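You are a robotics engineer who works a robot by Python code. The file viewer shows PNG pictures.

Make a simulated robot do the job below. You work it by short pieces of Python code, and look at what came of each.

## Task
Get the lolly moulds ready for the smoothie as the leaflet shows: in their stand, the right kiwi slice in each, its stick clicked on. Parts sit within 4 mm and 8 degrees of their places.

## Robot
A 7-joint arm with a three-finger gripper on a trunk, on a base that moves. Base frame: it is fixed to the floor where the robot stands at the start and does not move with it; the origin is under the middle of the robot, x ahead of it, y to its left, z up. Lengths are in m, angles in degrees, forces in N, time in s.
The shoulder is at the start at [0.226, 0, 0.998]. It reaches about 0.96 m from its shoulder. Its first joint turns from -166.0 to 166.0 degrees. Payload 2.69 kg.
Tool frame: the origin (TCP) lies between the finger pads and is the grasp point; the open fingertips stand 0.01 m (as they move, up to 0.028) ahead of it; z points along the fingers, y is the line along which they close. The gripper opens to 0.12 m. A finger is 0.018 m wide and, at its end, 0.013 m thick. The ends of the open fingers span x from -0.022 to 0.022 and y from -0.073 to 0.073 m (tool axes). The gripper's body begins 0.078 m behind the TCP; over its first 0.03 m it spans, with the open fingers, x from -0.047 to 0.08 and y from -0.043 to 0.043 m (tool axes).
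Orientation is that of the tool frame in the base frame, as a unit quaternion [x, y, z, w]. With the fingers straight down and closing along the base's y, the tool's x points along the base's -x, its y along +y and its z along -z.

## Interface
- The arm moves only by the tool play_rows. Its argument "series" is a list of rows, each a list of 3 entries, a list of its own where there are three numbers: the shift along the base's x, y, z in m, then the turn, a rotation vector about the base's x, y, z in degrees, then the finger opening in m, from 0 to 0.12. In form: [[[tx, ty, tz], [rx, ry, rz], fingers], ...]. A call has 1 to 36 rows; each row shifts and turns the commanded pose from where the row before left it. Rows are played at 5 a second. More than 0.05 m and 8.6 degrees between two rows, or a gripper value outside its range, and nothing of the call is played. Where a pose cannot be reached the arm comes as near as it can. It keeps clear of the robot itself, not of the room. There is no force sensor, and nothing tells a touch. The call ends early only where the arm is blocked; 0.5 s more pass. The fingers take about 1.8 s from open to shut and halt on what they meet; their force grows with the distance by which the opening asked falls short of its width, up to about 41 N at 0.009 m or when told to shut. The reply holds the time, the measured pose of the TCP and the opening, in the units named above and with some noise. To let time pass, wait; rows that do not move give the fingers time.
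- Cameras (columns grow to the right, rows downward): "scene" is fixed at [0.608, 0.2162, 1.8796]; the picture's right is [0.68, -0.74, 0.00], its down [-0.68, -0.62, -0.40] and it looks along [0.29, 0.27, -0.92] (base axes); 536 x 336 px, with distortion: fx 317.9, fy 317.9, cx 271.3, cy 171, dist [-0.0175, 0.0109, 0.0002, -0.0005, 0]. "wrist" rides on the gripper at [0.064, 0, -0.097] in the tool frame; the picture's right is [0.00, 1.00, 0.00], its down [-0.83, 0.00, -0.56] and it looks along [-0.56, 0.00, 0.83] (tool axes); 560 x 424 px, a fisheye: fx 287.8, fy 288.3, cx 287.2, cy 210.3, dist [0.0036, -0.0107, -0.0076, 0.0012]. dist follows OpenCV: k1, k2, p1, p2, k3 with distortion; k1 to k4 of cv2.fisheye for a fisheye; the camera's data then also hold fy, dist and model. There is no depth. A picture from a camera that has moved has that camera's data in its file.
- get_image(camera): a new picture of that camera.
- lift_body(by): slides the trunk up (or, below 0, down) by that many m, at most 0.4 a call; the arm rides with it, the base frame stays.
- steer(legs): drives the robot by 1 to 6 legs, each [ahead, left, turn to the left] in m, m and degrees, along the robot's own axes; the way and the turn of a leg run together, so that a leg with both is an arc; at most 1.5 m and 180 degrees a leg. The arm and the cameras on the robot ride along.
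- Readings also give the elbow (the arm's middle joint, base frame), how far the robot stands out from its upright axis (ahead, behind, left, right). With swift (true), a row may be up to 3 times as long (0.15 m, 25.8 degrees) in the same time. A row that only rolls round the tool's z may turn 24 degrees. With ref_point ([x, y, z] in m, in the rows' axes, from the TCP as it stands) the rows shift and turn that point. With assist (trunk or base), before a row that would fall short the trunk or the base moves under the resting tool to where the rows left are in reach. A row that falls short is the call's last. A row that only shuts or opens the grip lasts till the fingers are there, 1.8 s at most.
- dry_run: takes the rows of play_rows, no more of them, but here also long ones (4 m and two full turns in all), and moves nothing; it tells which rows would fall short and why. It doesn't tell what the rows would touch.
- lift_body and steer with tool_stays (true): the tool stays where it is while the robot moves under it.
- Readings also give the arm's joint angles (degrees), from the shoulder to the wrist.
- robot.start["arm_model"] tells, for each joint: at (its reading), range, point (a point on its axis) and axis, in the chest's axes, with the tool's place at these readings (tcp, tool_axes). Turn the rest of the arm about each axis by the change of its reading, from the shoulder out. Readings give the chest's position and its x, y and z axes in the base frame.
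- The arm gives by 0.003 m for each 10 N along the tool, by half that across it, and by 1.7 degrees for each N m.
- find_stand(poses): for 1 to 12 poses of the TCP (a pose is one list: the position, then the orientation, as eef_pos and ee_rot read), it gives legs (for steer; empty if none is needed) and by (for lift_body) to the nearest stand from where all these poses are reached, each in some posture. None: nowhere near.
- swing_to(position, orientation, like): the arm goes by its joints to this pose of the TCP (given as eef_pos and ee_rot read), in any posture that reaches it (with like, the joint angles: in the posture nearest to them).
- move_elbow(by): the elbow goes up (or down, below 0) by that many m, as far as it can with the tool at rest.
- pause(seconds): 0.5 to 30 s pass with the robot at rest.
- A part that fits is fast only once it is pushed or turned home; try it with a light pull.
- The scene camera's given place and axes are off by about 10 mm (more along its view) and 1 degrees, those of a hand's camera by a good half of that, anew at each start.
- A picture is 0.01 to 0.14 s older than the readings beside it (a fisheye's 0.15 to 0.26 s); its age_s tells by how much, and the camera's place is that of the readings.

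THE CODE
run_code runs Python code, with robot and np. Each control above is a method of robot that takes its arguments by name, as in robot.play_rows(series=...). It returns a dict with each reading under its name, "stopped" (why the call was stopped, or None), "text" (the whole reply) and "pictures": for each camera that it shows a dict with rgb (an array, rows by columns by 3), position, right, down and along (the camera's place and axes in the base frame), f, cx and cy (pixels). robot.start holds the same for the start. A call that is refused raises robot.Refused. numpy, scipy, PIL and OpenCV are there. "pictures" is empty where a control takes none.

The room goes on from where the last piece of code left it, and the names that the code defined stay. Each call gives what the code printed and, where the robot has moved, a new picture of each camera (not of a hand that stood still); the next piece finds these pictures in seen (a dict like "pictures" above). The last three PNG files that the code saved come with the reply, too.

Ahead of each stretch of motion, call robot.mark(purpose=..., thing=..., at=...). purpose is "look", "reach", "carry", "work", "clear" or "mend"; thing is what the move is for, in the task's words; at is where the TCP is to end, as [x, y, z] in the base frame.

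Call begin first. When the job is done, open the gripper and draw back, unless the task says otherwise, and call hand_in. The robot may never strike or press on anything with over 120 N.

Request:
begin()

```text
The code runs in /workdir/runs/start0.
time_s: 0.0
eef_pos: [0.4237, 0.2615, 1.0536]
ee_rot: [0.0, 1.0, 0.0, 0.0]
finger_gap: 0.1201
joint angles: [10.3, 107.7, -51.4, 116.7, -54.1, 113.2, -59.8]
elbow: [0.5619, -0.0343, 1.1305]
trunk travel left (down, up): [-0.575, 0.038]
robot x, y, heading: [-0.0001, 0.0019, 0.1]
stands out: [0.637, 0.306, 0.342, 0.306]
chest position: [0.1267, 0.0001, 0.9978]
chest axes: [[1.0, 0.0, 0.0], [0.0, 1.0, 0.0], [0.0, 0.0, 1.0]]
at 0 s; pictures: scene, wrist
```

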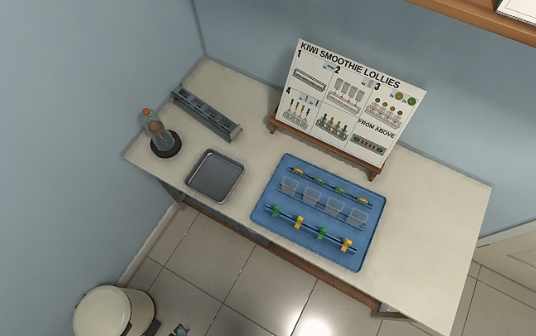

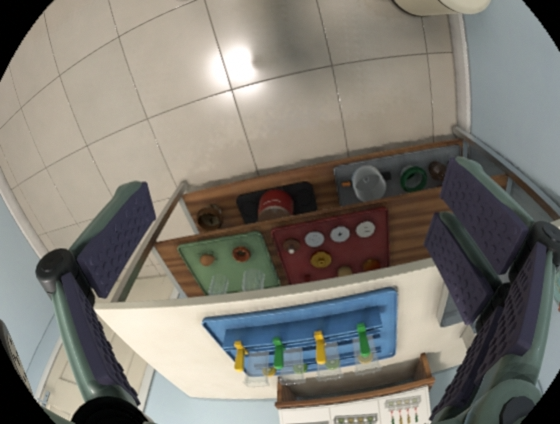

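```python
from PIL import Image
import cv2
print(robot.start.keys())
for k,v in robot.start.items():
    if k!='pictures': print(k, v)
for n,p in robot.start['pictures'].items():
    print(n,{k:(v if k!='rgb' else v.shape) for k,v in p.items()})
sc=robot.start['pictures']['scene']['rgb']
def crop(img,box,s,name):
    im=Image.fromarray(img).crop(box); im=im.resize((int(im.width*s),int(im.height*s)),Image.LANCZOS); im.save(name); return im
crop(sc,(260,30,440,190),6,'a.png')
crop(sc,(240,140,400,280),7,'b.png')
crop(sc,(120,70,260,210),7,'c.png')
```

```text
dict_keys(['stopped', 'text', 'time_s', 'eef_pos', 'ee_rot', 'finger_gap', 'joint angles', 'elbow', 'trunk travel left (down, up)', 'robot x, y, heading', 'stands out', 'chest position', 'chest axes', 'pictures', 'arm_model'])
stopped None
text time_s: 0.0
eef_pos: [0.4237, 0.2615, 1.0536]
ee_rot: [0.0, 1.0, 0.0, 0.0]
finger_gap: 0.1201
joint angles: [10.3, 107.7, -51.4, 116.7, -54.1, 113.2, -59.8]
elbow: [0.5619, -0.0343, 1.1305]
trunk travel left (down, up): [-0.575, 0.038]
robot x, y, heading: [-0.0001, 0.0019, 0.1]
stands out: [0.637, 0.306, 0.342, 0.306]
chest position: [0.1267, 0.0001, 0.9978]
chest axes: [[1.0, 0.0, 0.0], [0.0, 1.0, 0.0], [0.0, 0.0, 1.0]]
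time_s 0.0
eef_pos [0.4237, 0.2615, 1.0536]
ee_rot [0.0, 1.0, 0.0, 0.0]
finger_gap 0.1201
joint angles [10.3, 107.7, -51.4, 116.7, -54.1, 113.2, -59.8]
elbow [0.5619, -0.0343, 1.1305]
trunk travel left (down, up) [-0.575, 0.038]
robot x, y, heading [-0.0001, 0.0019, 0.1]
stands out [0.637, 0.306, 0.342, 0.306]
chest position [0.1267, 0.0001, 0.9978]
chest axes [[1.0, 0.0, 0.0], [0.0, 1.0, 0.0], [0.0, 0.0, 1.0]]
arm_model {'at': [10.27, 107.74, -51.41, 116.66, -54.13, 113.19, -59.75], 'range': [[-164.0, 164.0], [-66.0, 124.0], [-147.0, 147.0], [2.0, 147.0], [-164.0, 164.0], [-115.0, 115.0], [-172.0, 172.0]], 'point': [[0.1, 0.0, 0.1], [0.1, 0.0, 0.0], [0.2012, -0.0183, 0.0329], [0.4357, -0.0328, 0.1306], [0.4112, 0.066, 0.1951], [0.2978, 0.2603, 0.2916], [0.2978, 0.2604, 0.2216]], 'axis': [[0.0, 0.0, -1.0], [-0.1783, -0.984, 0.0], [0.9372, -0.1698, 0.3047], [-0.3455, -0.5713, 0.7445], [-0.4631, 0.7938, 0.3942], [-0.8638, -0.5038, -0.0004], [0.0001, 0.0007, -1.0]], 'slides': [False, False, False, False, False, False, False], 'tcp': [0.2978, 0.2605, 0.0562], 'tool_axes': [[-1.0, -0.0001, -0.0001], [-0.0001, 1.0, 0.0007], [0.0001, 0.0007, -1.0]]}
scene {'position': array([0.608 , 0.2162, 1.8796]), 'right': array([ 0.6753, -0.7376,  0.    ]), 'down': array([-0.6767, -0.6195, -0.3978]), 'along': array([ 0.2934,  0.2686, -0.9175]), 'f': 317.9, 'cx': 271.3, 'cy': 171.0, 'fy': 317.9, 'dist': array([-0.0175,  0.0109,  0.0002, -0.0005,  0.    ]), 'model': 'radial', 'age_s': 0.129, 'rgb': (336, 536, 3)}
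wrist {'position': array([0.3612, 0.2609, 1.1517]), 'right': array([-5.2e-03,  1.0e+00, -5.0e-04]), 'down': array([0.8304, 0.0046, 0.5571]), 'along': array([ 0.5571,  0.0024, -0.8304]), 'f': 287.8, 'cx': 287.2, 'cy': 210.3, 'fy': 288.3, 'dist': array([ 0.0036, -0.0107, -0.0076,  0.0012]), 'model': 'fisheye', 'age_s': 0.201, 'rgb': (424, 560, 3)}
at 0 s; pictures: a.png, b.png, c.png
```

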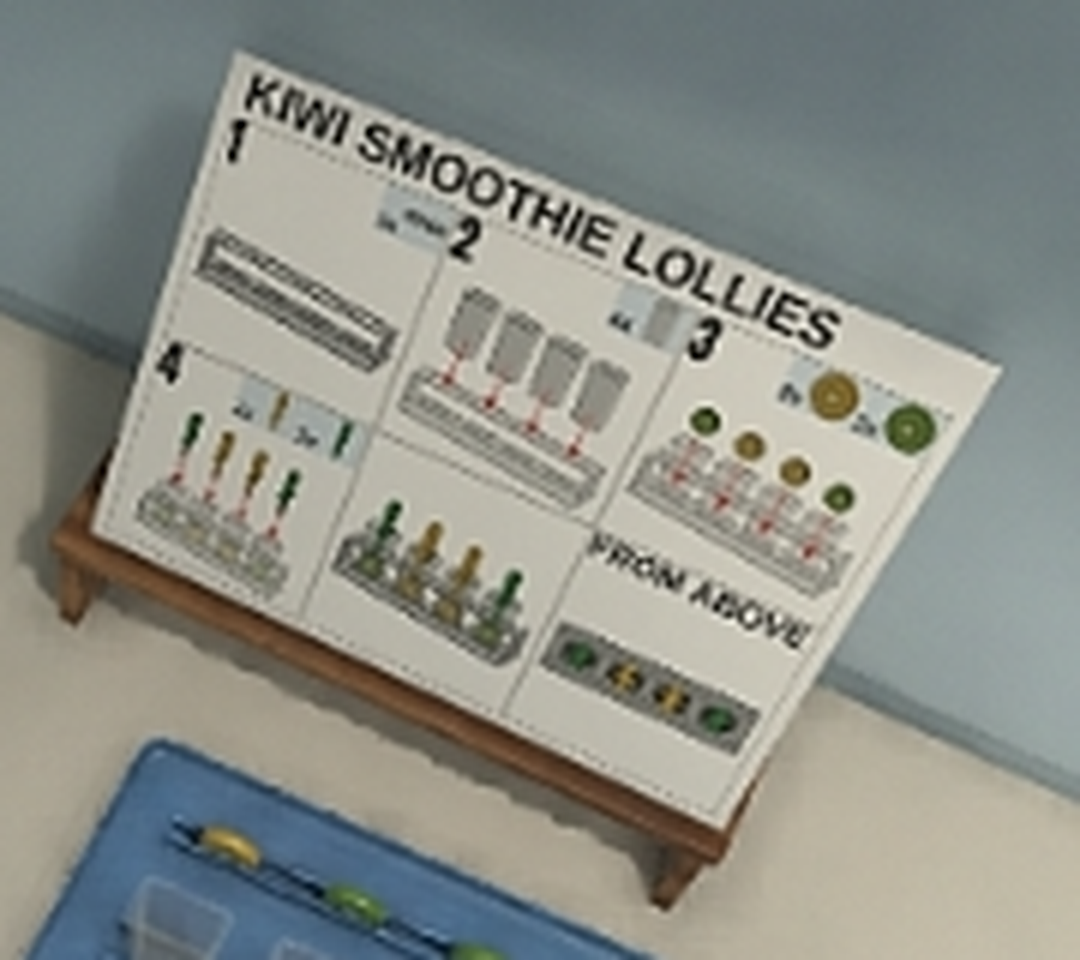

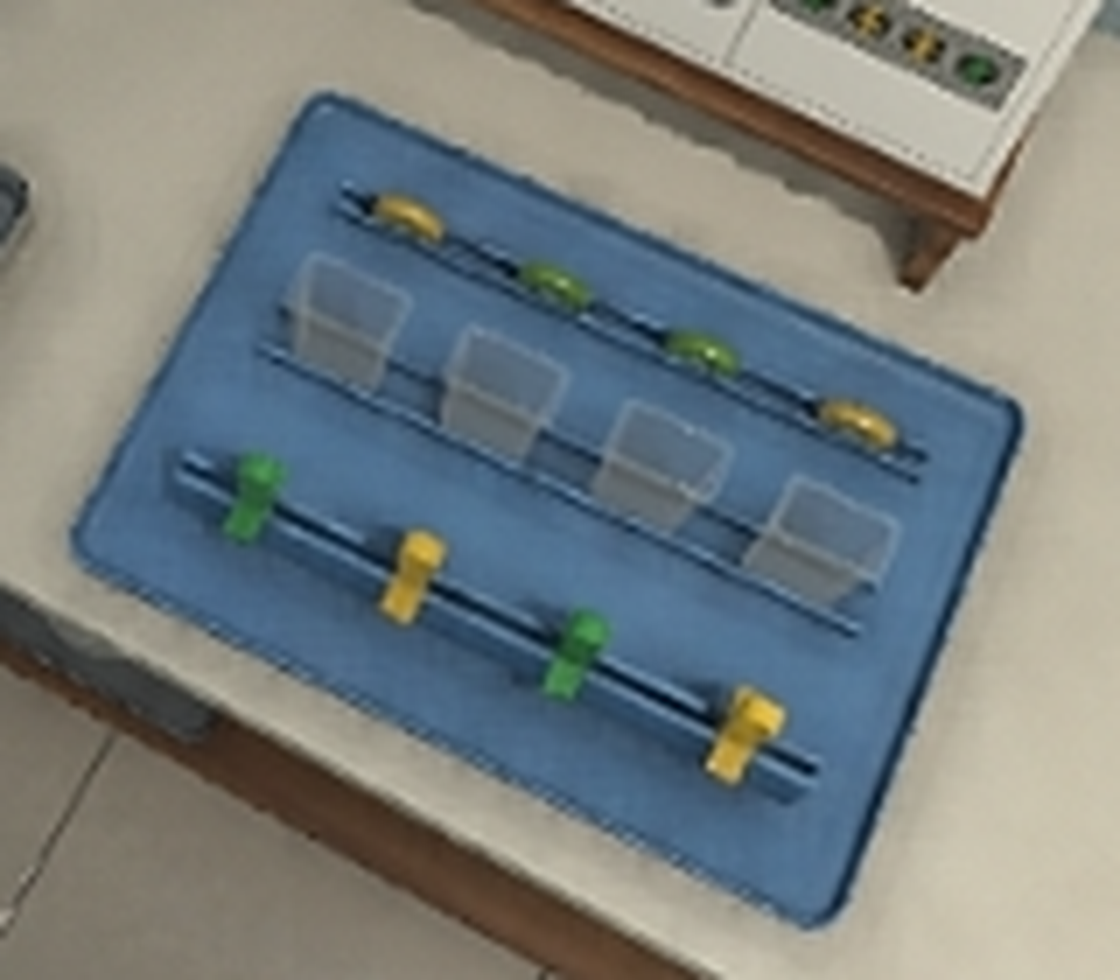

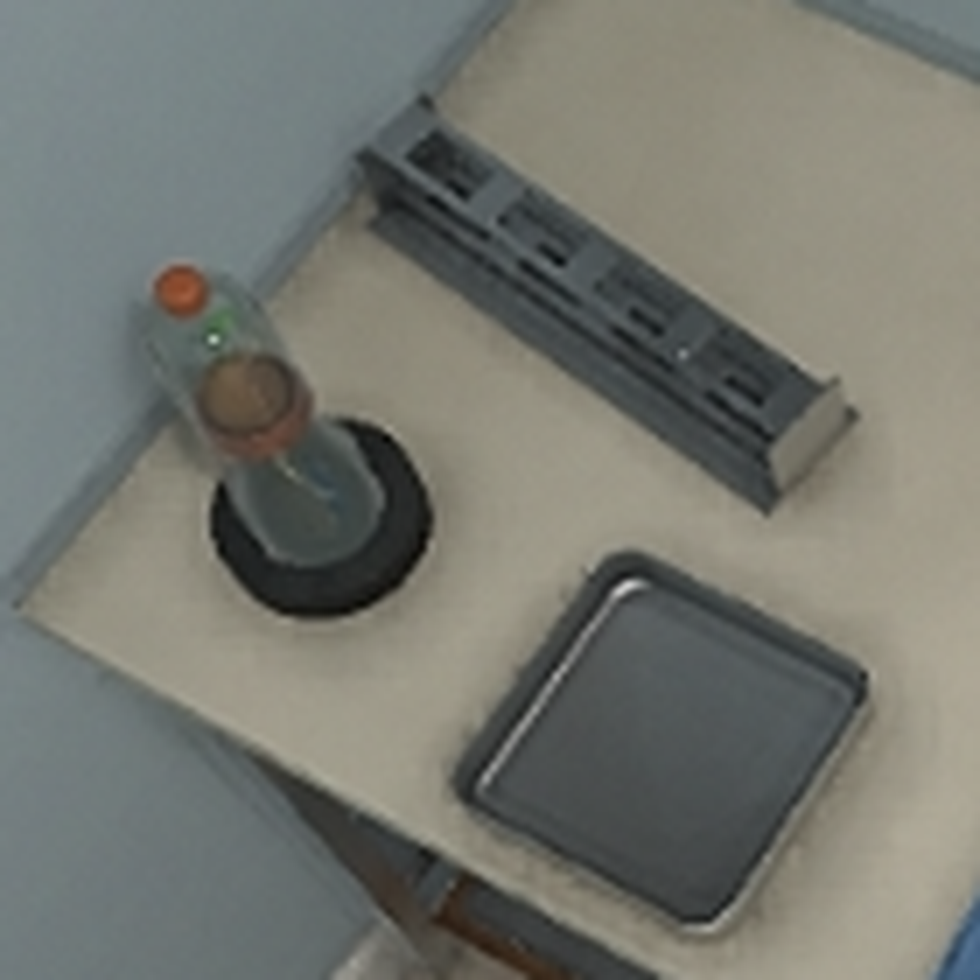

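```python
from scipy.spatial.transform import Rotation as R
def avg(cam,n=8):
    ims=[];p=None
    for i in range(n):
        r=robot.get_image(camera=cam); p=r['pictures'][cam]; ims.append(p['rgb'].astype(float))
    p=dict(p); p['rgb']=np.clip(np.mean(ims,0),0,255).astype(np.uint8); return p
def K(p): return np.array([[p['f'],0,p['cx']],[0,p['fy'],p['cy']],[0,0,1.]])
def Rc(p): return np.array([p['right'],p['down'],p['along']]).T
def ray(p,uv):
    uv=np.array(uv,float).reshape(-1,1,2)
    if p['model']=='fisheye': n=cv2.fisheye.undistortPoints(uv,K(p),np.array(p['dist'],float))
    else: n=cv2.undistortPoints(uv,K(p),np.array(p['dist'],float))
    n=n.reshape(-1,2); d=np.c_[n,np.ones(len(n))]@Rc(p).T
    return d/np.linalg.norm(d,axis=1)[:,None]
def proj(p,X):
    X=np.array(X,float).reshape(-1,3); c=(X-p['position'])@Rc(p)
    if p['model']=='fisheye':
        r=np.hypot(c[:,0],c[:,1]); th=np.arctan2(r,c[:,2]); k=p['dist']
        td=th*(1+k[0]*th**2+k[1]*th**4+k[2]*th**6+k[3]*th**8)
        s=td/np.maximum(r,1e-12)
        return np.c_[p['f']*c[:,0]*s+p['cx'],p['fy']*c[:,1]*s+p['cy']]
    return cv2.projectPoints(c,np.zeros(3),np.zeros(3),K(p),np.array(p['dist'],float))[0].reshape(-1,2)
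def onz(p,uv,z):
    d=ray(p,uv); t=(z-p['position'][2])/d[:,2]; return p['position']+d*t[:,None]
def tri(obs):
    A=np.zeros((3,3));b=np.zeros(3);L=[]
    for p,uv in obs:
        d=ray(p,uv)[0]; M=np.eye(3)-np.outer(d,d); A+=M; b+=M@p['position']; L.append((M,p['position']))
    X=np.linalg.solve(A,b); return X,[np.linalg.norm(M@(X-o)) for M,o in L]
from PIL import ImageDraw
def show(p,box,s,name,grid=10,pts=None,gain=1):
    img=p['rgb'] if isinstance(p,dict) else p
    im=Image.fromarray(np.clip(img*float(gain),0,255).astype(np.uint8)).crop(box); im=im.resize((int(im.width*s),int(im.height*s)),Image.BICUBIC)
    d=ImageDraw.Draw(im)
    if grid:
        for x in range((box[0]//grid+1)*grid,box[2],grid):
            X=(x+.5-box[0])*s; d.line([(X,0),(X,8)],fill=(255,0,0)); d.text((X+2,8),str(x),fill=(255,0,0))
        for y in range((box[1]//grid+1)*grid,box[3],grid):
            Y=(y+.5-box[1])*s; d.line([(0,Y),(8,Y)],fill=(255,0,0)); d.text((10,Y-5),str(y),fill=(255,0,0))
    if pts is not None:
        for u,v in pts:
            X=(u+.5-box[0])*s;Y=(v+.5-box[1])*s; d.ellipse([X-2,Y-2,X+2,Y+2],fill=(255,0,255))
    im.save(name)
S0=avg('scene',12); W0=avg('wrist',8)
show(S0,(260,30,440,190),6,'a.png')
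show(W0,(170,270,470,424),4,'b.png')
show(S0,(100,20,520,336),2.6,'c.png',grid=20)
```

```text
at 0 s; pictures: a.png, b.png, c.png
```

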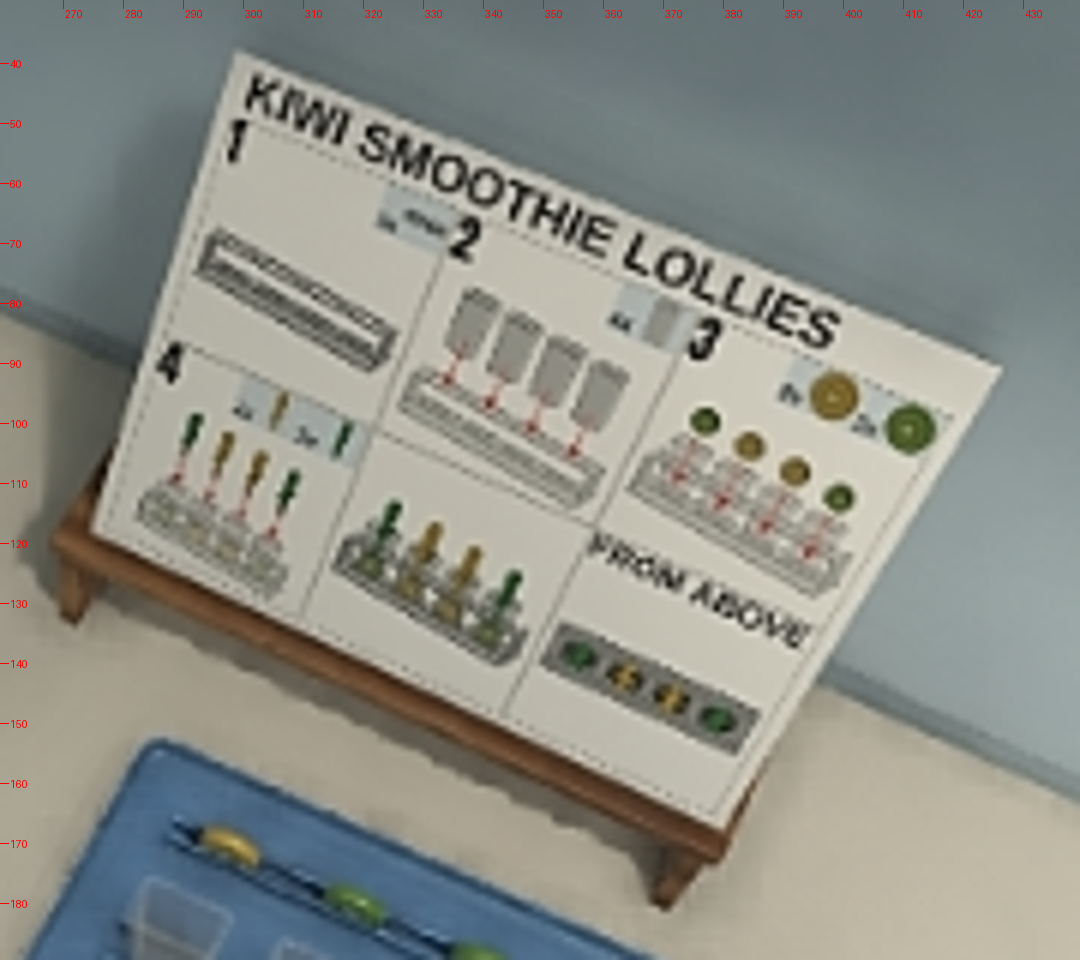

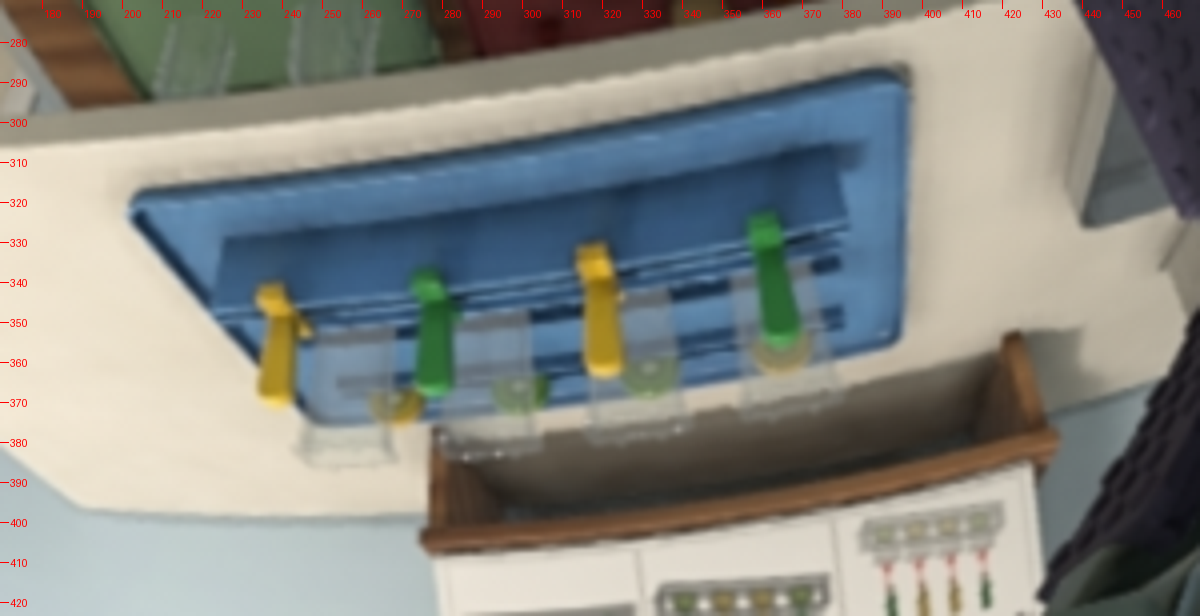

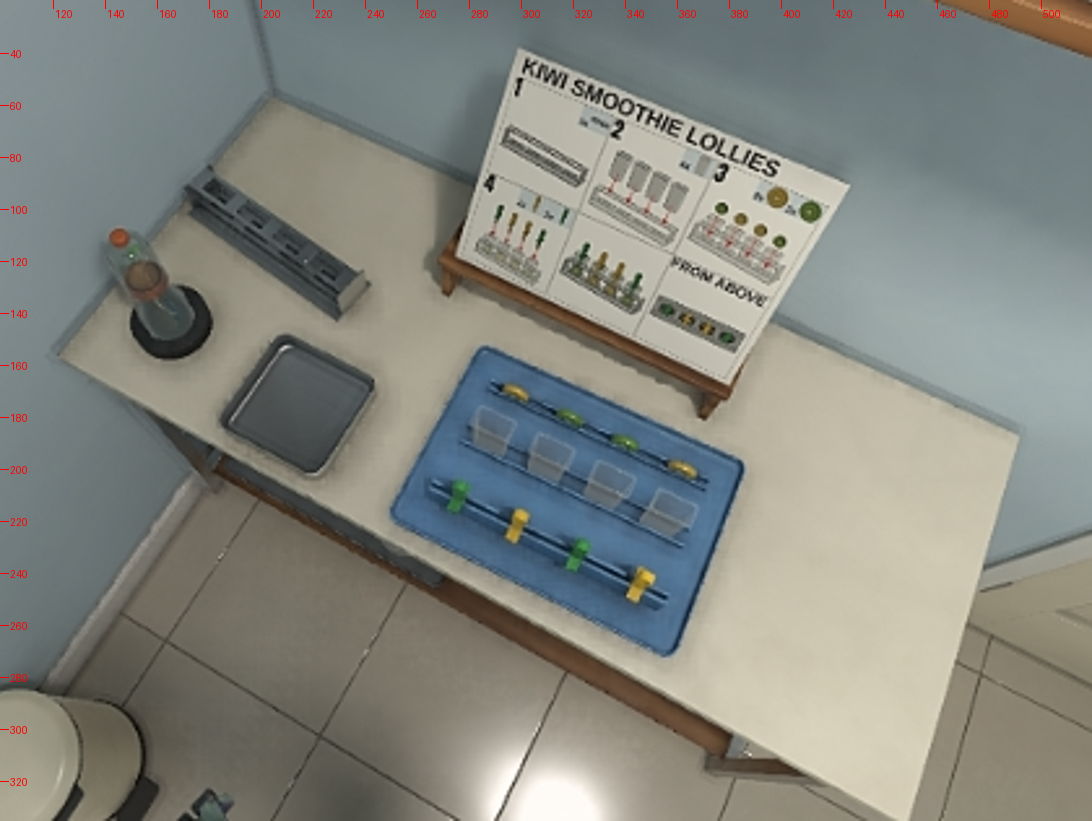

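```python
prs={'FL':((250.5,217),(395,288)),'FR':((356.5,270.5),(203,320)),'BL':((286,153.5),(393,354)),'BR':((385,198),(249,374.5)),
'stick1top':((276.5,207),(364.5,354)),'stick2top':((300,218.5),(320.5,361)),'stick3top':((323.5,229.5),(278,366)),'stick4top':((348,241),(238.5,368.5)),
'kiwi1':((298,171),(364,356)),'kiwi2':((319,180.5),(332,363)),'kiwi3':((340,190),(299.5,367)),'kiwi4':((362,200.5),(268.5,370)),
'leafBL':((275,118),(427,385)),'leafBR':((379.5,167),(278,409))}
for k,(a,b) in prs.items():
    X,e=tri([(S0,a),(W0,b)]); print(k,X.round(4),np.round(e,4))
```

```text
FL [0.7738 0.4691 0.8054] [0.0027 0.0027]
FR [0.8767 0.0855 0.8089] [0.0034 0.0034]
BL [1.0364 0.5379 0.8175] [0.0032 0.0032]
BR [1.1423 0.1596 0.8155] [0.0022 0.0022]
stick1top [0.8376 0.404  0.9095] [0. 0.]
stick2top [0.86   0.325  0.9075] [0. 0.]
stick3top [0.8827 0.2474 0.9066] [0.0015 0.0015]
stick4top [0.9056 0.169  0.9051] [0.0023 0.0023]
kiwi1 [1.0093 0.4533 0.8278] [0.0002 0.0002]
kiwi2 [1.0304 0.3743 0.8313] [0.0009 0.0009]
kiwi3 [1.0533 0.2959 0.8292] [0.0006 0.0006]
kiwi4 [1.0742 0.2162 0.8291] [0.0002 0.0002]
leafBL [1.0788 0.6327 0.9103] [0.0028 0.0028]
leafBR [1.1736 0.2412 0.9099] [0.0013 0.0013]
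at 0 s; pictures: none, as the robot has not moved
```

```python
def ortho(p,c,ang,size,z,res,name=None,grid=0.05):
    # map: up = direction ang ; right = ang-90
    a=np.radians(ang); f=np.array([np.cos(a),np.sin(a),0]); l=np.array([-np.sin(a),np.cos(a),0])
    W=int(size[0]/res);H=int(size[1]/res)
    u,v=np.meshgrid(np.arange(W),np.arange(H))
    P=np.array([c[0],c[1],z])+(-(u-W/2)*res)[...,None]*l+(-(v-H/2)*res)[...,None]*f
    uv=proj(p,P.reshape(-1,3)).reshape(H,W,2).astype(np.float32)
    im=cv2.remap(p['rgb'],uv[...,0],uv[...,1],cv2.INTER_CUBIC)
    I=Image.fromarray(im); d=ImageDraw.Draw(I)
    if grid:
        n=int(size[0]/2/grid)
        for i in range(-n,n+1):
            X=W/2-i*grid/res; d.line([(X,0),(X,10)],fill=(255,0,0)); d.text((X+2,10),'%g'%round(i*grid,4),fill=(255,0,0))
        n=int(size[1]/2/grid)
        for i in range(-n,n+1):
            Y=H/2-i*grid/res; d.line([(0,Y),(10,Y)],fill=(255,0,0)); d.text((12,Y-5),'%g'%round(i*grid,4),fill=(255,0,0))
    if name: I.save(name)
    return im
ortho(S0,(0.9,0.5),15.5,(1.5,0.8),0.80,0.00125,'a.png',0.1)
show(S0,(160,70,250,150),12,'b.png',grid=5)
for nm,uv in {'tabFL':(120,156),'tabBL':(204,56),'tabBR':(491,187),'tabFR':(448,335),'standbase_fr':(229.7,143),'standbase_br':(242.3,129),'standbase_fl':(172.7,102),'bottle':(166,144),'tray':(215,176)}.items():
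    print(nm,onz(S0,uv,0.80).round(3))
```

```text
tabFL [[0.612 0.997 0.8  ]]
tabBL [[1.16  1.124 0.8  ]]
tabBR [[ 1.448 -0.102  0.8  ]]
tabFR [[ 0.915 -0.232  0.8  ]]
standbase_fr [[0.932 0.73  0.8  ]]
standbase_br [[1.009 0.738 0.8  ]]
standbase_fl [[0.908 1.038 0.8  ]]
bottle [[0.763 0.908 0.8  ]]
tray [[0.799 0.671 0.8  ]]
at 0 s; pictures: a.png, b.png
```

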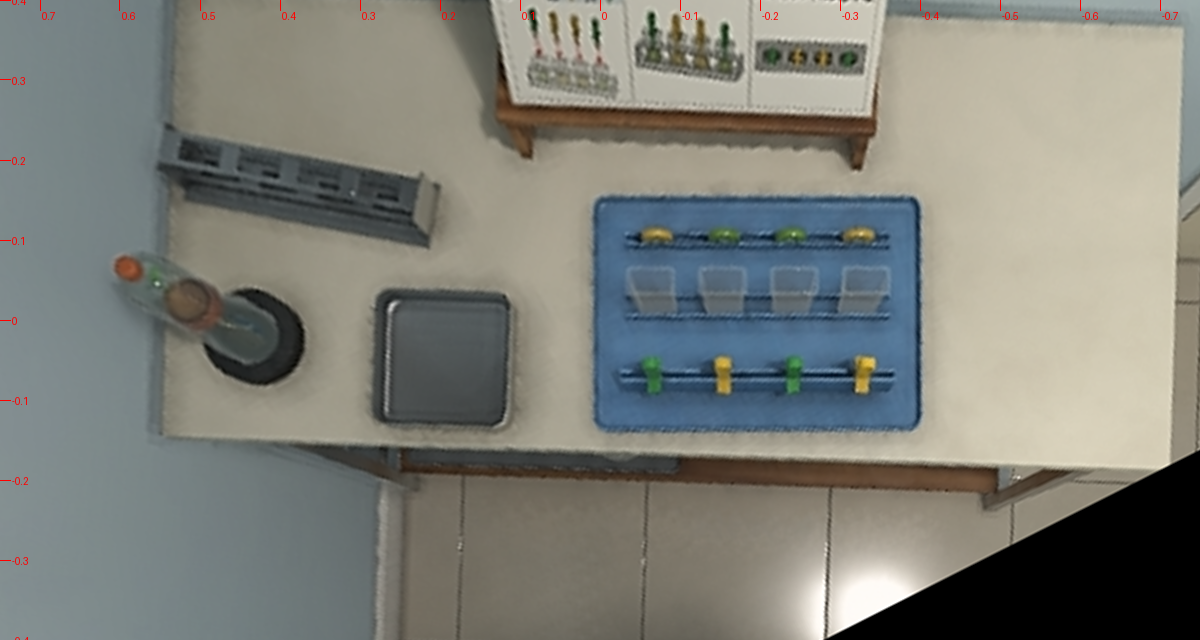

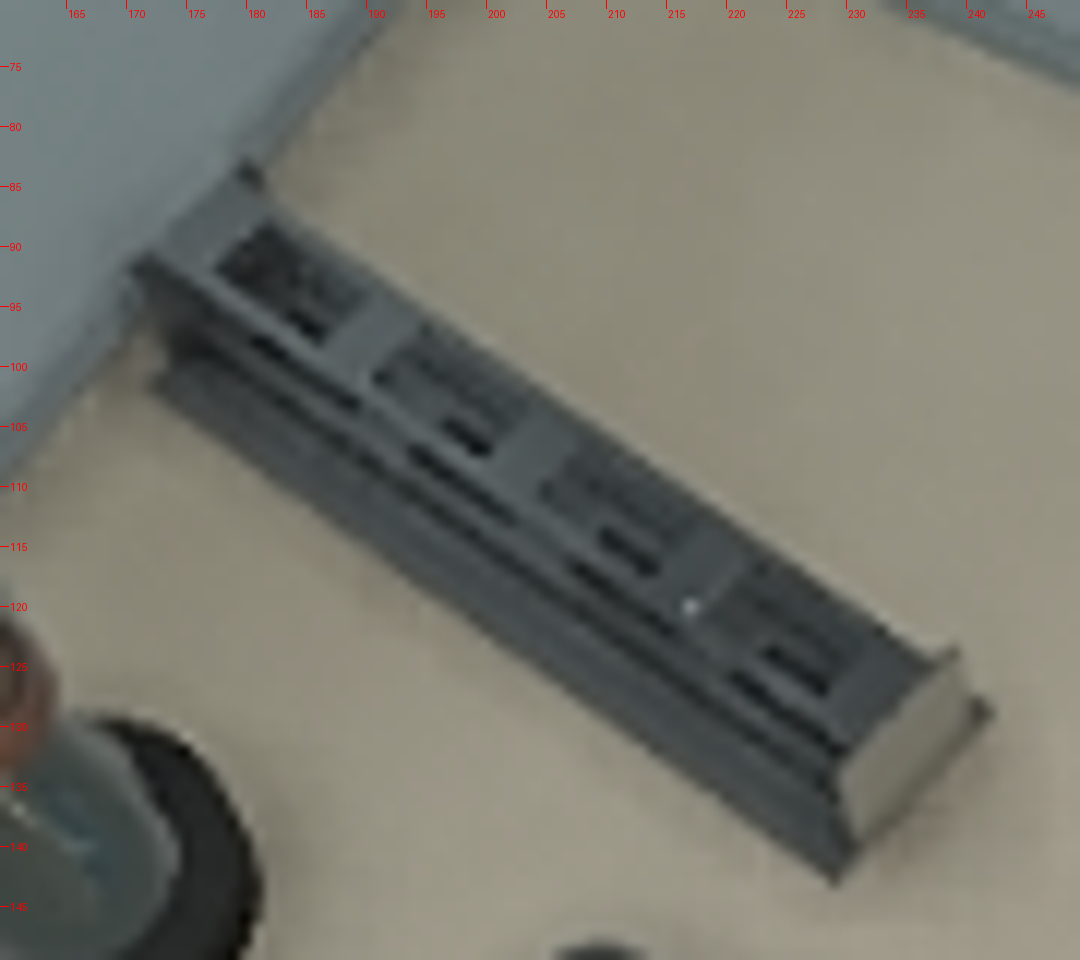

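```python
show(S0,(60,240,240,336),6,'a.png')
show(W0,(0,0,560,424),2,'b.png',grid=20)
A0=15.0
def fl(a): 
    a=np.radians(a); return np.array([np.cos(a),np.sin(a),0]),np.array([-np.sin(a),np.cos(a),0])
F,L=fl(A0); Z=np.array([0,0,1.]); O=np.array([0.9,0.5,0])
def T(P): P=np.array(P,float); return np.stack([(P-O)@F,(P-O)@L,P[...,2]],-1)
def B(f,l,z): return O+f*F+l*L+z*Z
for nm,uv,z in [('bin base',(155,315),0),('bin pedal',(155,328),0.02),('bin lid c',(102,315),0.4),('skirt',(122,280),0),('thing',(181,330),1.25),('thing0',(181,330),0),('legL',(182,207),0),('legR',(372,316),0),('bottletop',(146,111),1.02)]:
    P=onz(S0,uv,z)[0]; print(nm,P.round(3),T(P).round(3))
for nm,uv,z in [('bin',(445,14),0),('skirt',(455,30),0),('skirt2',(457,125),0),('legR',(185,186),0),('legL',(456,129),0)]:
    P=onz(W0,uv,z)[0]; print(nm,P.round(3),T(P).round(3))
print('robot',T([0,0,0]))
print(proj(S0,[[0.4237,0.2615,1.2],[0.42,0.3,1.3],[0.56,-0.03,1.13]]))
def ori(a,tilt=0):
    f,l=fl(a); x=-l; z=-Z; y=np.cross(z,x); return R.from_matrix(np.array([x,y,z]).T)
q=ori(A0).as_quat()
poses=[list(B(*p))+list(q) for p in [(0.09,-0.32,0.83),(0.09,-0.32,0.95),(-0.07,-0.32,0.89),(-0.07,-0.07,0.98),(0.02,-0.07,0.87),(0.17,0.47,0.87),(0.17,0.47,1.0),(0.14,0.26,1.0),(0.14,0.26,0.87)]]
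print(robot.find_stand(poses=poses)['text'])
```

```text
bin base [0.159 0.657 0.   ] [-0.675  0.344  0.   ]
bin pedal [0.124 0.604 0.02 ] [-0.723  0.301  0.02 ]
bin lid c [0.102 0.73  0.4  ] [-0.712  0.429  0.4  ]
skirt [0.148 0.935 0.   ] [-0.614  0.614  0.   ]
thing [0.473 0.311 1.25 ] [-0.461 -0.072  1.25 ]
thing0 [0.206 0.498 0.   ] [-0.671  0.178  0.   ]
legL [ 0.66   1.009 -0.   ] [-0.1    0.553 -0.   ]
legR [ 0.947 -0.211  0.   ] [-0.139 -0.699  0.   ]
bottletop [0.766 0.907 1.02 ] [-0.024  0.428  1.02 ]
bin [0.166 0.904 0.   ] [-0.604  0.58   0.   ]
skirt [0.226 0.959 0.   ] [-0.532  0.618  0.   ]
skirt2 [0.658 1.043 0.   ] [-0.093  0.587  0.   ]
legR [ 0.997 -0.223  0.   ] [-0.093 -0.724  0.   ]
legL [0.678 1.042 0.   ] [-0.074  0.581  0.   ]
robot [-0.99874277 -0.25002577  0.        ]
[[185.39525798 370.55540085]
 [151.65444182 364.76792801]
 [348.71782614 422.15217357]]
legs: [[0.45, 0.375, 0.0], [0.0, 0.0, 30.0]]
by: 0.0
at 0 s; pictures: scene, wrist, a.png, b.png
```

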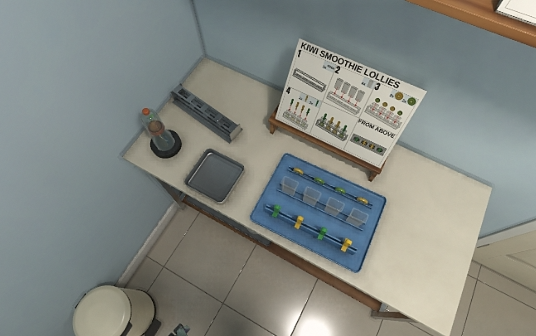

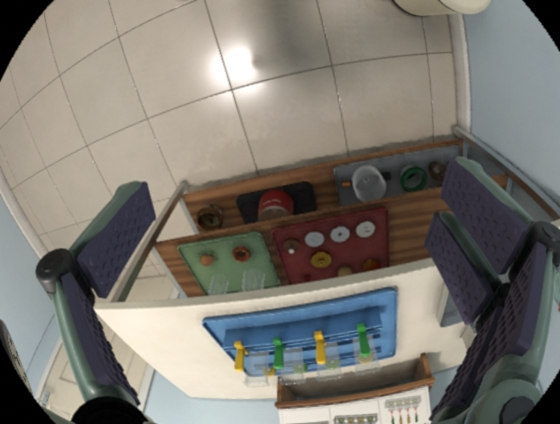

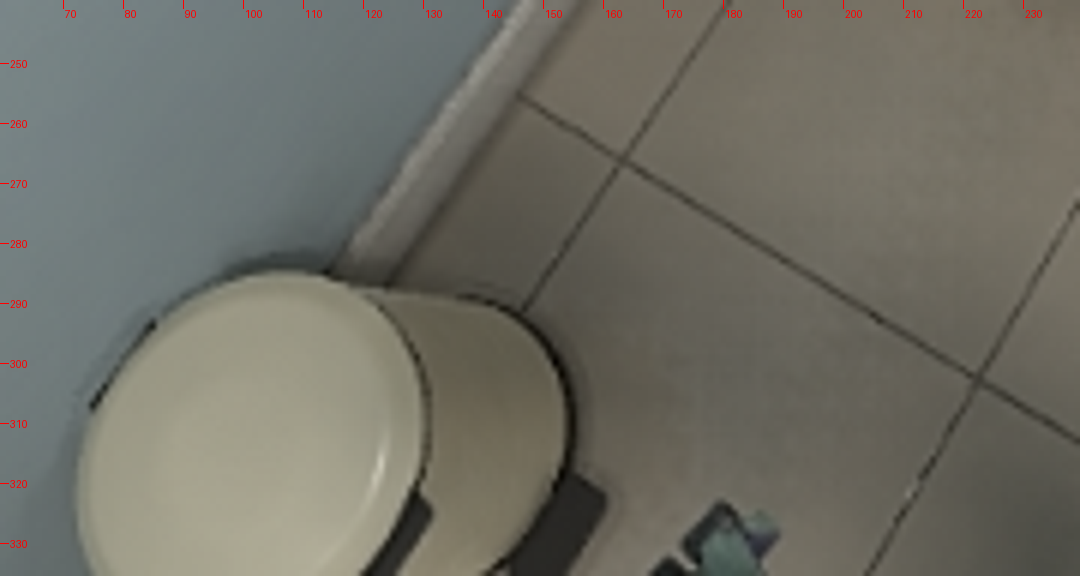

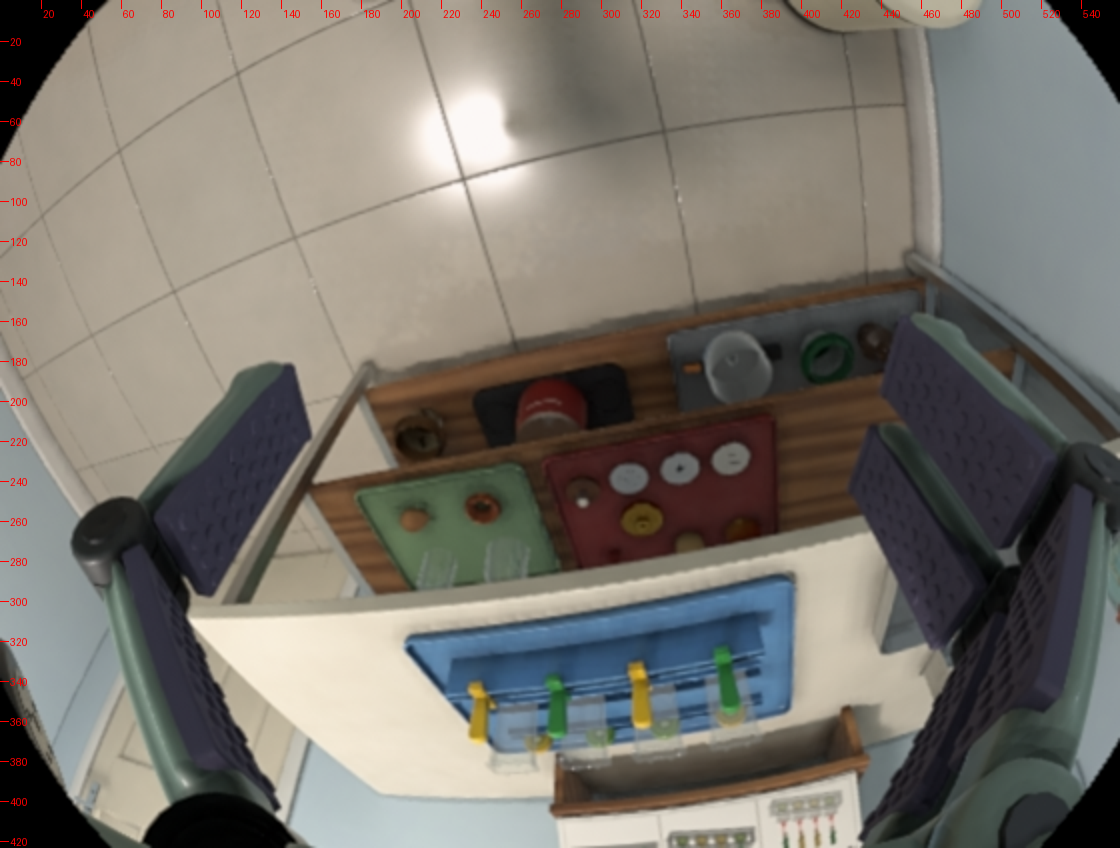

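```python
from scipy.optimize import least_squares
AM=robot.start['arm_model']
Jp=np.array(AM['point']);Ja=np.array(AM['axis']);Ja/=np.linalg.norm(Ja,axis=1)[:,None];J0=np.array(AM['at']);JR=np.array(AM['range'])
def rotm(a,t):
    Kx=np.array([[0,-a[2],a[1]],[a[2],0,-a[0]],[-a[1],a[0],0]]); return np.eye(3)+np.sin(t)*Kx+(1-np.cos(t))*Kx@Kx
def fk(q):
    Rm=np.eye(3);t=np.zeros(3);pts=[]
    for i in range(7):
        pts.append(Rm@Jp[i]+t)
        r=rotm(Ja[i],np.radians(q[i]-J0[i])); t=Rm@(Jp[i]-r@Jp[i])+t; Rm=Rm@r
    return Rm@np.array(AM['tcp'])+t, Rm@np.array(AM['tool_axes']).T, np.array(pts)
def ik(P,Rm,base,q0,chz=0.998):
    x,y,h=base; Rb=R.from_euler('z',h,degrees=True).as_matrix(); c=np.array([x,y,chz])+Rb@np.array([0.1267,0,0])
    Pl=Rb.T@(P-c); Rl=Rb.T@Rm
    mid=JR.mean(1);half=(JR[:,1]-JR[:,0])/2
    def res(q):
        p,r,_=fk(q); return np.r_[(p-Pl)*100,R.from_matrix(r@Rl.T).as_rotvec()*30,0.03*((q-mid)/half)**5]
    s=least_squares(res,np.clip(q0,JR[:,0]+.1,JR[:,1]-.1),bounds=(JR[:,0],JR[:,1]))
    p,r,pts=fk(s.x)
    return s.x,np.linalg.norm(res(s.x)[:6]),(Rb@pts.T).T+c
keyp=[(0.09,-0.32,0.83),(0.09,-0.32,0.95),(-0.07,-0.32,0.89),(-0.07,-0.07,0.98),(0.02,-0.07,0.97),(0.17,0.47,0.87),(0.17,0.47,1.0),(0.14,0.26,1.0),(0.14,0.26,0.87)]
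Rm=ori(A0).as_matrix()
for (bf,bl,h,cz) in [(-0.50,0.0,15,1.03),(-0.50,0.0,30,1.03),(-0.52,0.05,20,1.03),(-0.52,0.05,20,0.998)]:
    b=B(bf,bl,0); print(bf,bl,h,cz)
    for kp in keyp:
        q,e,pts=ik(B(*kp),Rm,(b[0],b[1],h),J0,cz); print('  ',kp,q.round(0),round(e,3),'elb',T(pts[3]).round(2))
```

```text
-0.5 0.0 15 1.03
   (0.09, -0.32, 0.83) [  82.  124. -147.  110. -164.  -14. -169.] 20.269 elb [-0.21 -0.31  1.21]
   (0.09, -0.32, 0.95) [  78.   94.  -67.  141.  -81.  115. -172.] 30.659 elb [-0.17 -0.34  1.07]
   (-0.07, -0.32, 0.89) [  83.   94.  -72.  147.  -73.  115. -172.] 28.785 elb [-0.2  -0.35  1.06]
   (-0.07, -0.07, 0.98) [  67.   91.  -42.  147.  -46.  115. -172.] 7.786 elb [-0.11 -0.32  1.06]
   (0.02, -0.07, 0.97) [  63.   90.  -52.  144.  -61.  115. -172.] 11.041 elb [-0.08 -0.31  1.05]
   (0.17, 0.47, 0.87) [  -9.   96.  -87.   80.  -90.   92. -172.] 6.64 elb [0.07 0.09 1.07]
   (0.17, 0.47, 1.0) [ -12.   99.  -71.   75.  -90.  108. -172.] 7.814 elb [0.07 0.11 1.1 ]
   (0.14, 0.26, 1.0) [  15.   94.  -63.  103.  -81.  115. -172.] 4.69 elb [ 0.08 -0.06  1.07]
   (0.14, 0.26, 0.87) [  19.   88.  -77.  111.  -90.  103. -172.] 4.672 elb [ 0.08 -0.08  1.03]
-0.5 0.0 30 1.03
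   (0.09, -0.32, 0.83) [  99.  124. -147.  102. -164.  -22. -170.] 19.781 elb [-0.23 -0.25  1.21]
   (0.09, -0.32, 0.95) [  95.   96.  -71.  139.  -87.  115. -172.] 34.849 elb [-0.19 -0.29  1.08]
   (-0.07, -0.32, 0.89) [ 101.   96.  -79.  147.  -82.  115. -172.] 32.978 elb [-0.22 -0.29  1.07]
   (-0.07, -0.07, 0.98) [  86.   91.  -42.  147.  -46.  115. -172.] 12.792 elb [-0.14 -0.27  1.07]
   (0.02, -0.07, 0.97) [  83.   90.  -53.  145.  -62.  115. -172.] 15.439 elb [-0.12 -0.26  1.05]
   (0.17, 0.47, 0.87) [  14.   95.  -85.   88.  -90.   94. -172.] 6.425 elb [0.08 0.1  1.07]
   (0.17, 0.47, 1.0) [  10.   96.  -67.   82.  -90.  112. -172.] 7.373 elb [0.07 0.12 1.08]
   (0.14, 0.26, 1.0) [  38.   94.  -62.  109.  -78.  115. -172.] 6.12 elb [ 0.06 -0.05  1.07]
   (0.14, 0.26, 0.87) [  41.   87.  -76.  116.  -90.  105. -172.] 6.199 elb [ 0.06 -0.07  1.02]
-0.52 0.05 20 1.03
   (0.09, -0.32, 0.83) [  88.  124. -147.   99. -164.  -24. -169.] 19.622 elb [-0.24 -0.24  1.21]
   (0.09, -0.32, 0.95) [  85.   96.  -72.  137.  -88.  115. -172.] 35.841 elb [-0.2  -0.28  1.08]
   (-0.07, -0.32, 0.89) [  91.   96.  -81.  147.  -85.  115. -172.] 33.698 elb [-0.23 -0.28  1.08]
   (-0.07, -0.07, 0.98) [  77.   91.  -44.  147.  -48.  115. -172.] 13.976 elb [-0.16 -0.26  1.06]
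   (0.02, -0.07, 0.97) [  73.   91.  -54.  144.  -64.  115. -172.] 16.695 elb [-0.13 -0.25  1.06]
   (0.17, 0.47, 0.87) [   5.   96.  -86.   89.  -90.   93. -172.] 7.12 elb [0.06 0.1  1.07]
   (0.17, 0.47, 1.0) [   1.   96.  -67.   83.  -90.  111. -172.] 8.098 elb [0.06 0.13 1.08]
   (0.14, 0.26, 1.0) [  29.   94.  -62.  109.  -79.  115. -172.] 7.191 elb [ 0.05 -0.05  1.07]
   (0.14, 0.26, 0.87) [  32.   88.  -77.  116.  -90.  104. -172.] 7.222 elb [ 0.04 -0.07  1.03]
-0.52 0.05 20 0.998
   (0.09, -0.32, 0.83) [  87.  124. -147.   92. -164.  -35. -166.] 20.96 elb [-0.23 -0.24  1.17]
   (0.09, -0.32, 0.95) [  86.   96.  -67.  135.  -84.  115. -172.] 36.157 elb [-0.2  -0.28  1.05]
   (-0.07, -0.32, 0.89) [  92.   97.  -73.  147.  -78.  115. -172.] 33.905 elb [-0.24 -0.28  1.05]
   (-0.07, -0.07, 0.98) [  77.   93.  -39.  147.  -45.  115. -172.] 14.031 elb [-0.16 -0.26  1.04]
   (0.02, -0.07, 0.97) [  73.   93.  -50.  141.  -60.  115. -172.] 16.928 elb [-0.13 -0.25  1.04]
   (0.17, 0.47, 0.87) [   5.   95.  -81.   88.  -90.   98. -172.] 7.326 elb [0.06 0.11 1.04]
   (0.17, 0.47, 1.0) [  -0.   97.  -63.   81.  -90.  115. -172.] 8.433 elb [0.06 0.13 1.06]
   (0.14, 0.26, 1.0) [  29.   97.  -60.  107.  -76.  115. -172.] 7.494 elb [ 0.04 -0.05  1.06]
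   (0.14, 0.26, 0.87) [  29.   83.  -68.  114.  -90.  115. -172.] 7.12 elb [ 0.05 -0.05  0.97]
at 0 s; pictures: none, as the robot has not moved
```

```python
rng=np.random.default_rng(0)
mid=JR.mean(1);half=(JR[:,1]-JR[:,0])/2
b=B(-0.52,0.0,0)
import time
t=time.time()
for kp in [(0.02,-0.2,0.95),(0.15,0.36,0.95)]:
    sols=[]
    for i in range(40):
        q,e,pts=ik(B(*kp),Rm,(b[0],b[1],20),mid+half*rng.uniform(-.9,.9,7),1.0)
        if e<0.05 and not any(np.abs(q-s).max()<15 for s in sols):
            sols.append(q); print(kp,q.round(0),'marg',(half-abs(q-mid)).min().round(0),'elb',T(pts[3]).round(2))
print(time.time()-t)
```

```text
(0.02, -0.2, 0.95) [104. 108. -70. 119. -65.  98. 115.] marg 16.0 elb [-0.32 -0.32  1.12]
(0.02, -0.2, 0.95) [-24. 108.  70. 119.  65.  98.  -5.] marg 16.0 elb [0.02 0.16 1.12]
(0.02, -0.2, 0.95) [104. 107. -70. 119. 115. -98. -65.] marg 17.0 elb [-0.31 -0.32  1.12]
(0.02, -0.2, 0.95) [ -21.  101.   66.  119. -111. -105.  172.] marg 0.0 elb [0.04 0.15 1.08]
(0.15, 0.36, 0.95) [-76. 109.  83.  82.  72.  99.  86.] marg 15.0 elb [-0.21  0.35  1.12]
(0.15, 0.36, 0.95) [ 11. 112. -87.  82. -68.  96. 167.] marg 5.0 elb [0.04 0.02 1.14]
(0.15, 0.36, 0.95) [ 11. 108. -83.  82. 107. -99. -11.] marg 16.0 elb [0.05 0.02 1.12]
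(0.15, 0.36, 0.95) [ -76.  108.   83.   82. -107.  -99.  -94.] marg 16.0 elb [-0.2   0.35  1.12]
19.995038509368896
at 0 s; pictures: none, as the robot has not moved
```

```python
for uv in [(183.7,93),(197,102.5),(210.5,112),(225,122)]:
    print(T(onz(S0,uv,0.855)[0]).round(3))
def ori(a,tilt=0):
    f,l=fl(a); x=l; z=-Z; y=np.cross(z,x); return R.from_matrix(np.array([x,y,z]).T)
keyp=[(0.09,-0.32,0.83,15),(0.09,-0.32,0.93,15),(-0.08,-0.32,0.89,15),(-0.08,-0.32,0.98,15),(-0.08,-0.07,0.98,15),(0.02,-0.07,0.97,15),(0.17,0.47,0.87,5),(0.17,0.47,1.0,5),(0.14,0.26,1.0,5)]
for (bf,bl,h,cz) in [(-0.52,0.0,20,1.03),(-0.55,-0.02,15,1.03),(-0.55,-0.02,15,0.998),(-0.55,-0.02,30,0.998)]:
    b=B(bf,bl,0); print(bf,bl,h,cz)
    for kp in keyp:
        q,e,pts=ik(B(*kp[:3]),ori(kp[3]).as_matrix(),(b[0],b[1],h),J0,cz); print('  ',kp,q.round(0),round(e,3),'elb',T(pts[3]).round(2))
```

```text
[0.177 0.467 0.855]
[0.163 0.396 0.855]
[0.15  0.326 0.855]
[0.137 0.254 0.855]
-0.52 0.0 20 1.03
   (0.09, -0.32, 0.83, 15) [ 97.  98. -92. 101. -82.  87. -82.] 0.0 elb [-0.27 -0.34  1.08]
   (0.09, -0.32, 0.93, 15) [ 97. 105. -83.  97. -74.  95. -83.] 0.0 elb [-0.27 -0.33  1.13]
   (-0.08, -0.32, 0.89, 15) [125. 102. -81. 122. -75.  91. -88.] 0.0 elb [-0.44 -0.3   1.11]
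   (-0.08, -0.32, 0.98, 15) [125. 107. -71. 116. -66.  98. -89.] 0.0 elb [-0.43 -0.29  1.15]
   (-0.08, -0.07, 0.98, 15) [107. 106. -54. 143. -51.  97. -41.] 0.0 elb [-0.34 -0.32  1.15]
   (0.02, -0.07, 0.97, 15) [ 91. 107. -66. 130. -62.  97. -41.] 0.0 elb [-0.24 -0.32  1.15]
   (0.17, 0.47, 0.87, 5) [ -8. 101. -95.  63. -79.  91.  -5.] 0.0 elb [0.04 0.13 1.09]
   (0.17, 0.47, 1.0, 5) [-12. 110. -91.  52. -73. 102. -10.] 0.0 elb [0.02 0.15 1.15]
   (0.14, 0.26, 1.0, 5) [ 27. 110. -77.  95. -69. 100.  -3.] 0.0 elb [ 0.03 -0.08  1.16]
-0.55 -0.02 15 1.03
   (0.09, -0.32, 0.83, 15) [ 87.  98. -92. 101. -82.  87. -76.] 0.0 elb [-0.27 -0.37  1.08]
   (0.09, -0.32, 0.93, 15) [ 86. 105. -83.  97. -74.  95. -78.] 0.0 elb [-0.27 -0.36  1.13]
   (-0.08, -0.32, 0.89, 15) [115. 102. -80. 124. -75.  91. -79.] 0.0 elb [-0.44 -0.35  1.11]
   (-0.08, -0.32, 0.98, 15) [115. 108. -70. 119. -65.  98. -81.] 0.0 elb [-0.44 -0.34  1.15]
   (-0.08, -0.07, 0.98, 15) [ 89. 107. -56. 140. -53.  97. -31.] 0.0 elb [-0.29 -0.36  1.15]
   (0.02, -0.07, 0.97, 15) [ 76. 107. -68. 126. -63.  97. -35.] 0.0 elb [-0.21 -0.34  1.15]
   (0.17, 0.47, 0.87, 5) [-24.  99. -98.  41. -78.  92. -15.] 0.0 elb [-0.01  0.16  1.08]
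   (0.17, 0.47, 1.0, 5) [ -39.  108. -101.   11.  -76.  105.  -29.] 0.122 elb [-0.08  0.22  1.13]
   (0.14, 0.26, 1.0, 5) [ 14. 110. -81.  85. -71. 101.  -6.] 0.0 elb [ 0.01 -0.07  1.16]
-0.55 -0.02 15 0.998
   (0.09, -0.32, 0.83, 15) [ 87. 100. -89. 100. -80.  89. -76.] 0.0 elb [-0.27 -0.37  1.06]
   (0.09, -0.32, 0.93, 15) [ 86. 107. -81.  95. -72.  97. -78.] 0.0 elb [-0.27 -0.36  1.11]
   (-0.08, -0.32, 0.89, 15) [115. 104. -77. 123. -71.  93. -80.] 0.0 elb [-0.44 -0.35  1.09]
   (-0.08, -0.32, 0.98, 15) [114. 110. -67. 116. -62. 101. -82.] 0.0 elb [-0.43 -0.34  1.13]
   (-0.08, -0.07, 0.98, 15) [ 89. 109. -52. 137. -49.  99. -32.] 0.0 elb [-0.29 -0.35  1.13]
   (0.02, -0.07, 0.97, 15) [ 76. 109. -64. 123. -60.  99. -36.] 0.0 elb [-0.21 -0.34  1.13]
   (0.17, 0.47, 0.87, 5) [-26. 102. -98.  38. -76.  95. -16.] 0.0 elb [-0.02  0.16  1.07]
   (0.17, 0.47, 1.0, 5) [ -39.  110. -100.   11.  -76.  107.  -29.] 0.901 elb [-0.08  0.22  1.12]
   (0.14, 0.26, 1.0, 5) [ 13. 112. -79.  82. -69. 103.  -7.] 0.0 elb [ 0.01 -0.06  1.14]
-0.55 -0.02 30 0.998
   (0.09, -0.32, 0.83, 15) [101. 100. -91.  90. -80.  89. -86.] 0.0 elb [-0.27 -0.31  1.06]
   (0.09, -0.32, 0.93, 15) [100. 107. -84.  85. -73.  97. -88.] 0.0 elb [-0.27 -0.3   1.11]
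   (-0.08, -0.32, 0.89, 15) [129. 104. -79. 113. -73.  94. -89.] 0.0 elb [-0.44 -0.29  1.09]
   (-0.08, -0.32, 0.98, 15) [128. 110. -71. 106. -65. 101. -91.] 0.0 elb [-0.43 -0.28  1.13]
   (-0.08, -0.07, 0.98, 15) [113. 109. -55. 133. -52. 100. -45.] 0.0 elb [-0.35 -0.3   1.13]
   (0.02, -0.07, 0.97, 15) [ 98. 109. -66. 120. -61. 100. -46.] 0.0 elb [-0.26 -0.29  1.13]
   (0.17, 0.47, 0.87, 5) [  2. 103. -95.  56. -77.  94. -12.] 0.0 elb [0.   0.15 1.08]
   (0.17, 0.47, 1.0, 5) [ -5. 112. -94.  39. -72. 105. -20.] 0.0 elb [-0.03  0.19  1.13]
   (0.14, 0.26, 1.0, 5) [ 37. 112. -77.  87. -68. 103. -10.] 0.0 elb [-0.01 -0.05  1.14]
at 0 s; pictures: none, as the robot has not moved
```

```python
robot.mark(purpose="reach",thing="lolly mould",at=[float(v) for v in B(-0.148,0.311,1.054)])
r=robot.steer(legs=[[0.472,0.2526,25.0]])
print(r['text']); print(T(r['eef_pos']), T([*r['robot x, y, heading'][:2],0]))
```

```text
time_s: 3.2
eef_pos: [0.6854, 0.759, 1.0544]
ee_rot: [-0.212, 0.977, 0.0, -0.001]
finger_gap: 0.1201
joint angles: [10.3, 107.7, -51.4, 116.7, -54.1, 113.2, -59.8]
elbow: [0.9317, 0.5487, 1.1295]
trunk travel left (down, up): [-0.575, 0.038]
robot x, y, heading: [0.4078, 0.3506, 24.7]
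stands out: [0.637, 0.306, 0.342, 0.306]
chest position: [0.5223, 0.3988, 0.9978]
chest axes: [[0.91, 0.4145, 0.0002], [-0.4145, 0.91, 0.0002], [-0.0001, -0.0003, 1.0]]
[-0.14025355  0.30571736  1.0544    ] [-0.51409626 -0.01691858  0.        ]
at 3 s; pictures: scene, wrist
```

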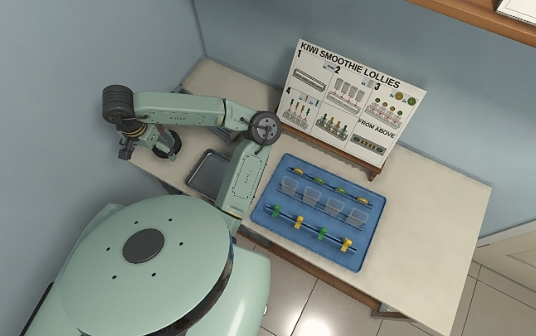

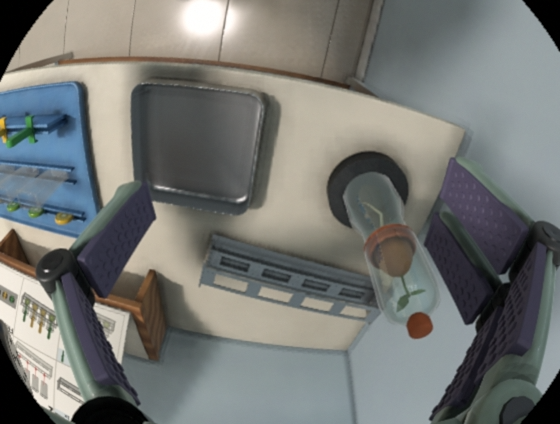

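```python
W1=avg('wrist',8); S1=avg('scene',4)
show(W1,(190,220,400,340),5.5,'a.png',grid=10)
show(W1,(0,70,120,250),6,'b.png',grid=10)
print(W1['position'],T(W1['position']))
ortho(W1,(0.9,0.5),15,(1.3,0.8),0.80,0.0011,'c.png',0.1)
```

```text
[0.6285 0.7331 1.1505] [-0.20191814  0.29542668  1.1505    ]
at 3 s; pictures: a.png, b.png, c.png
```

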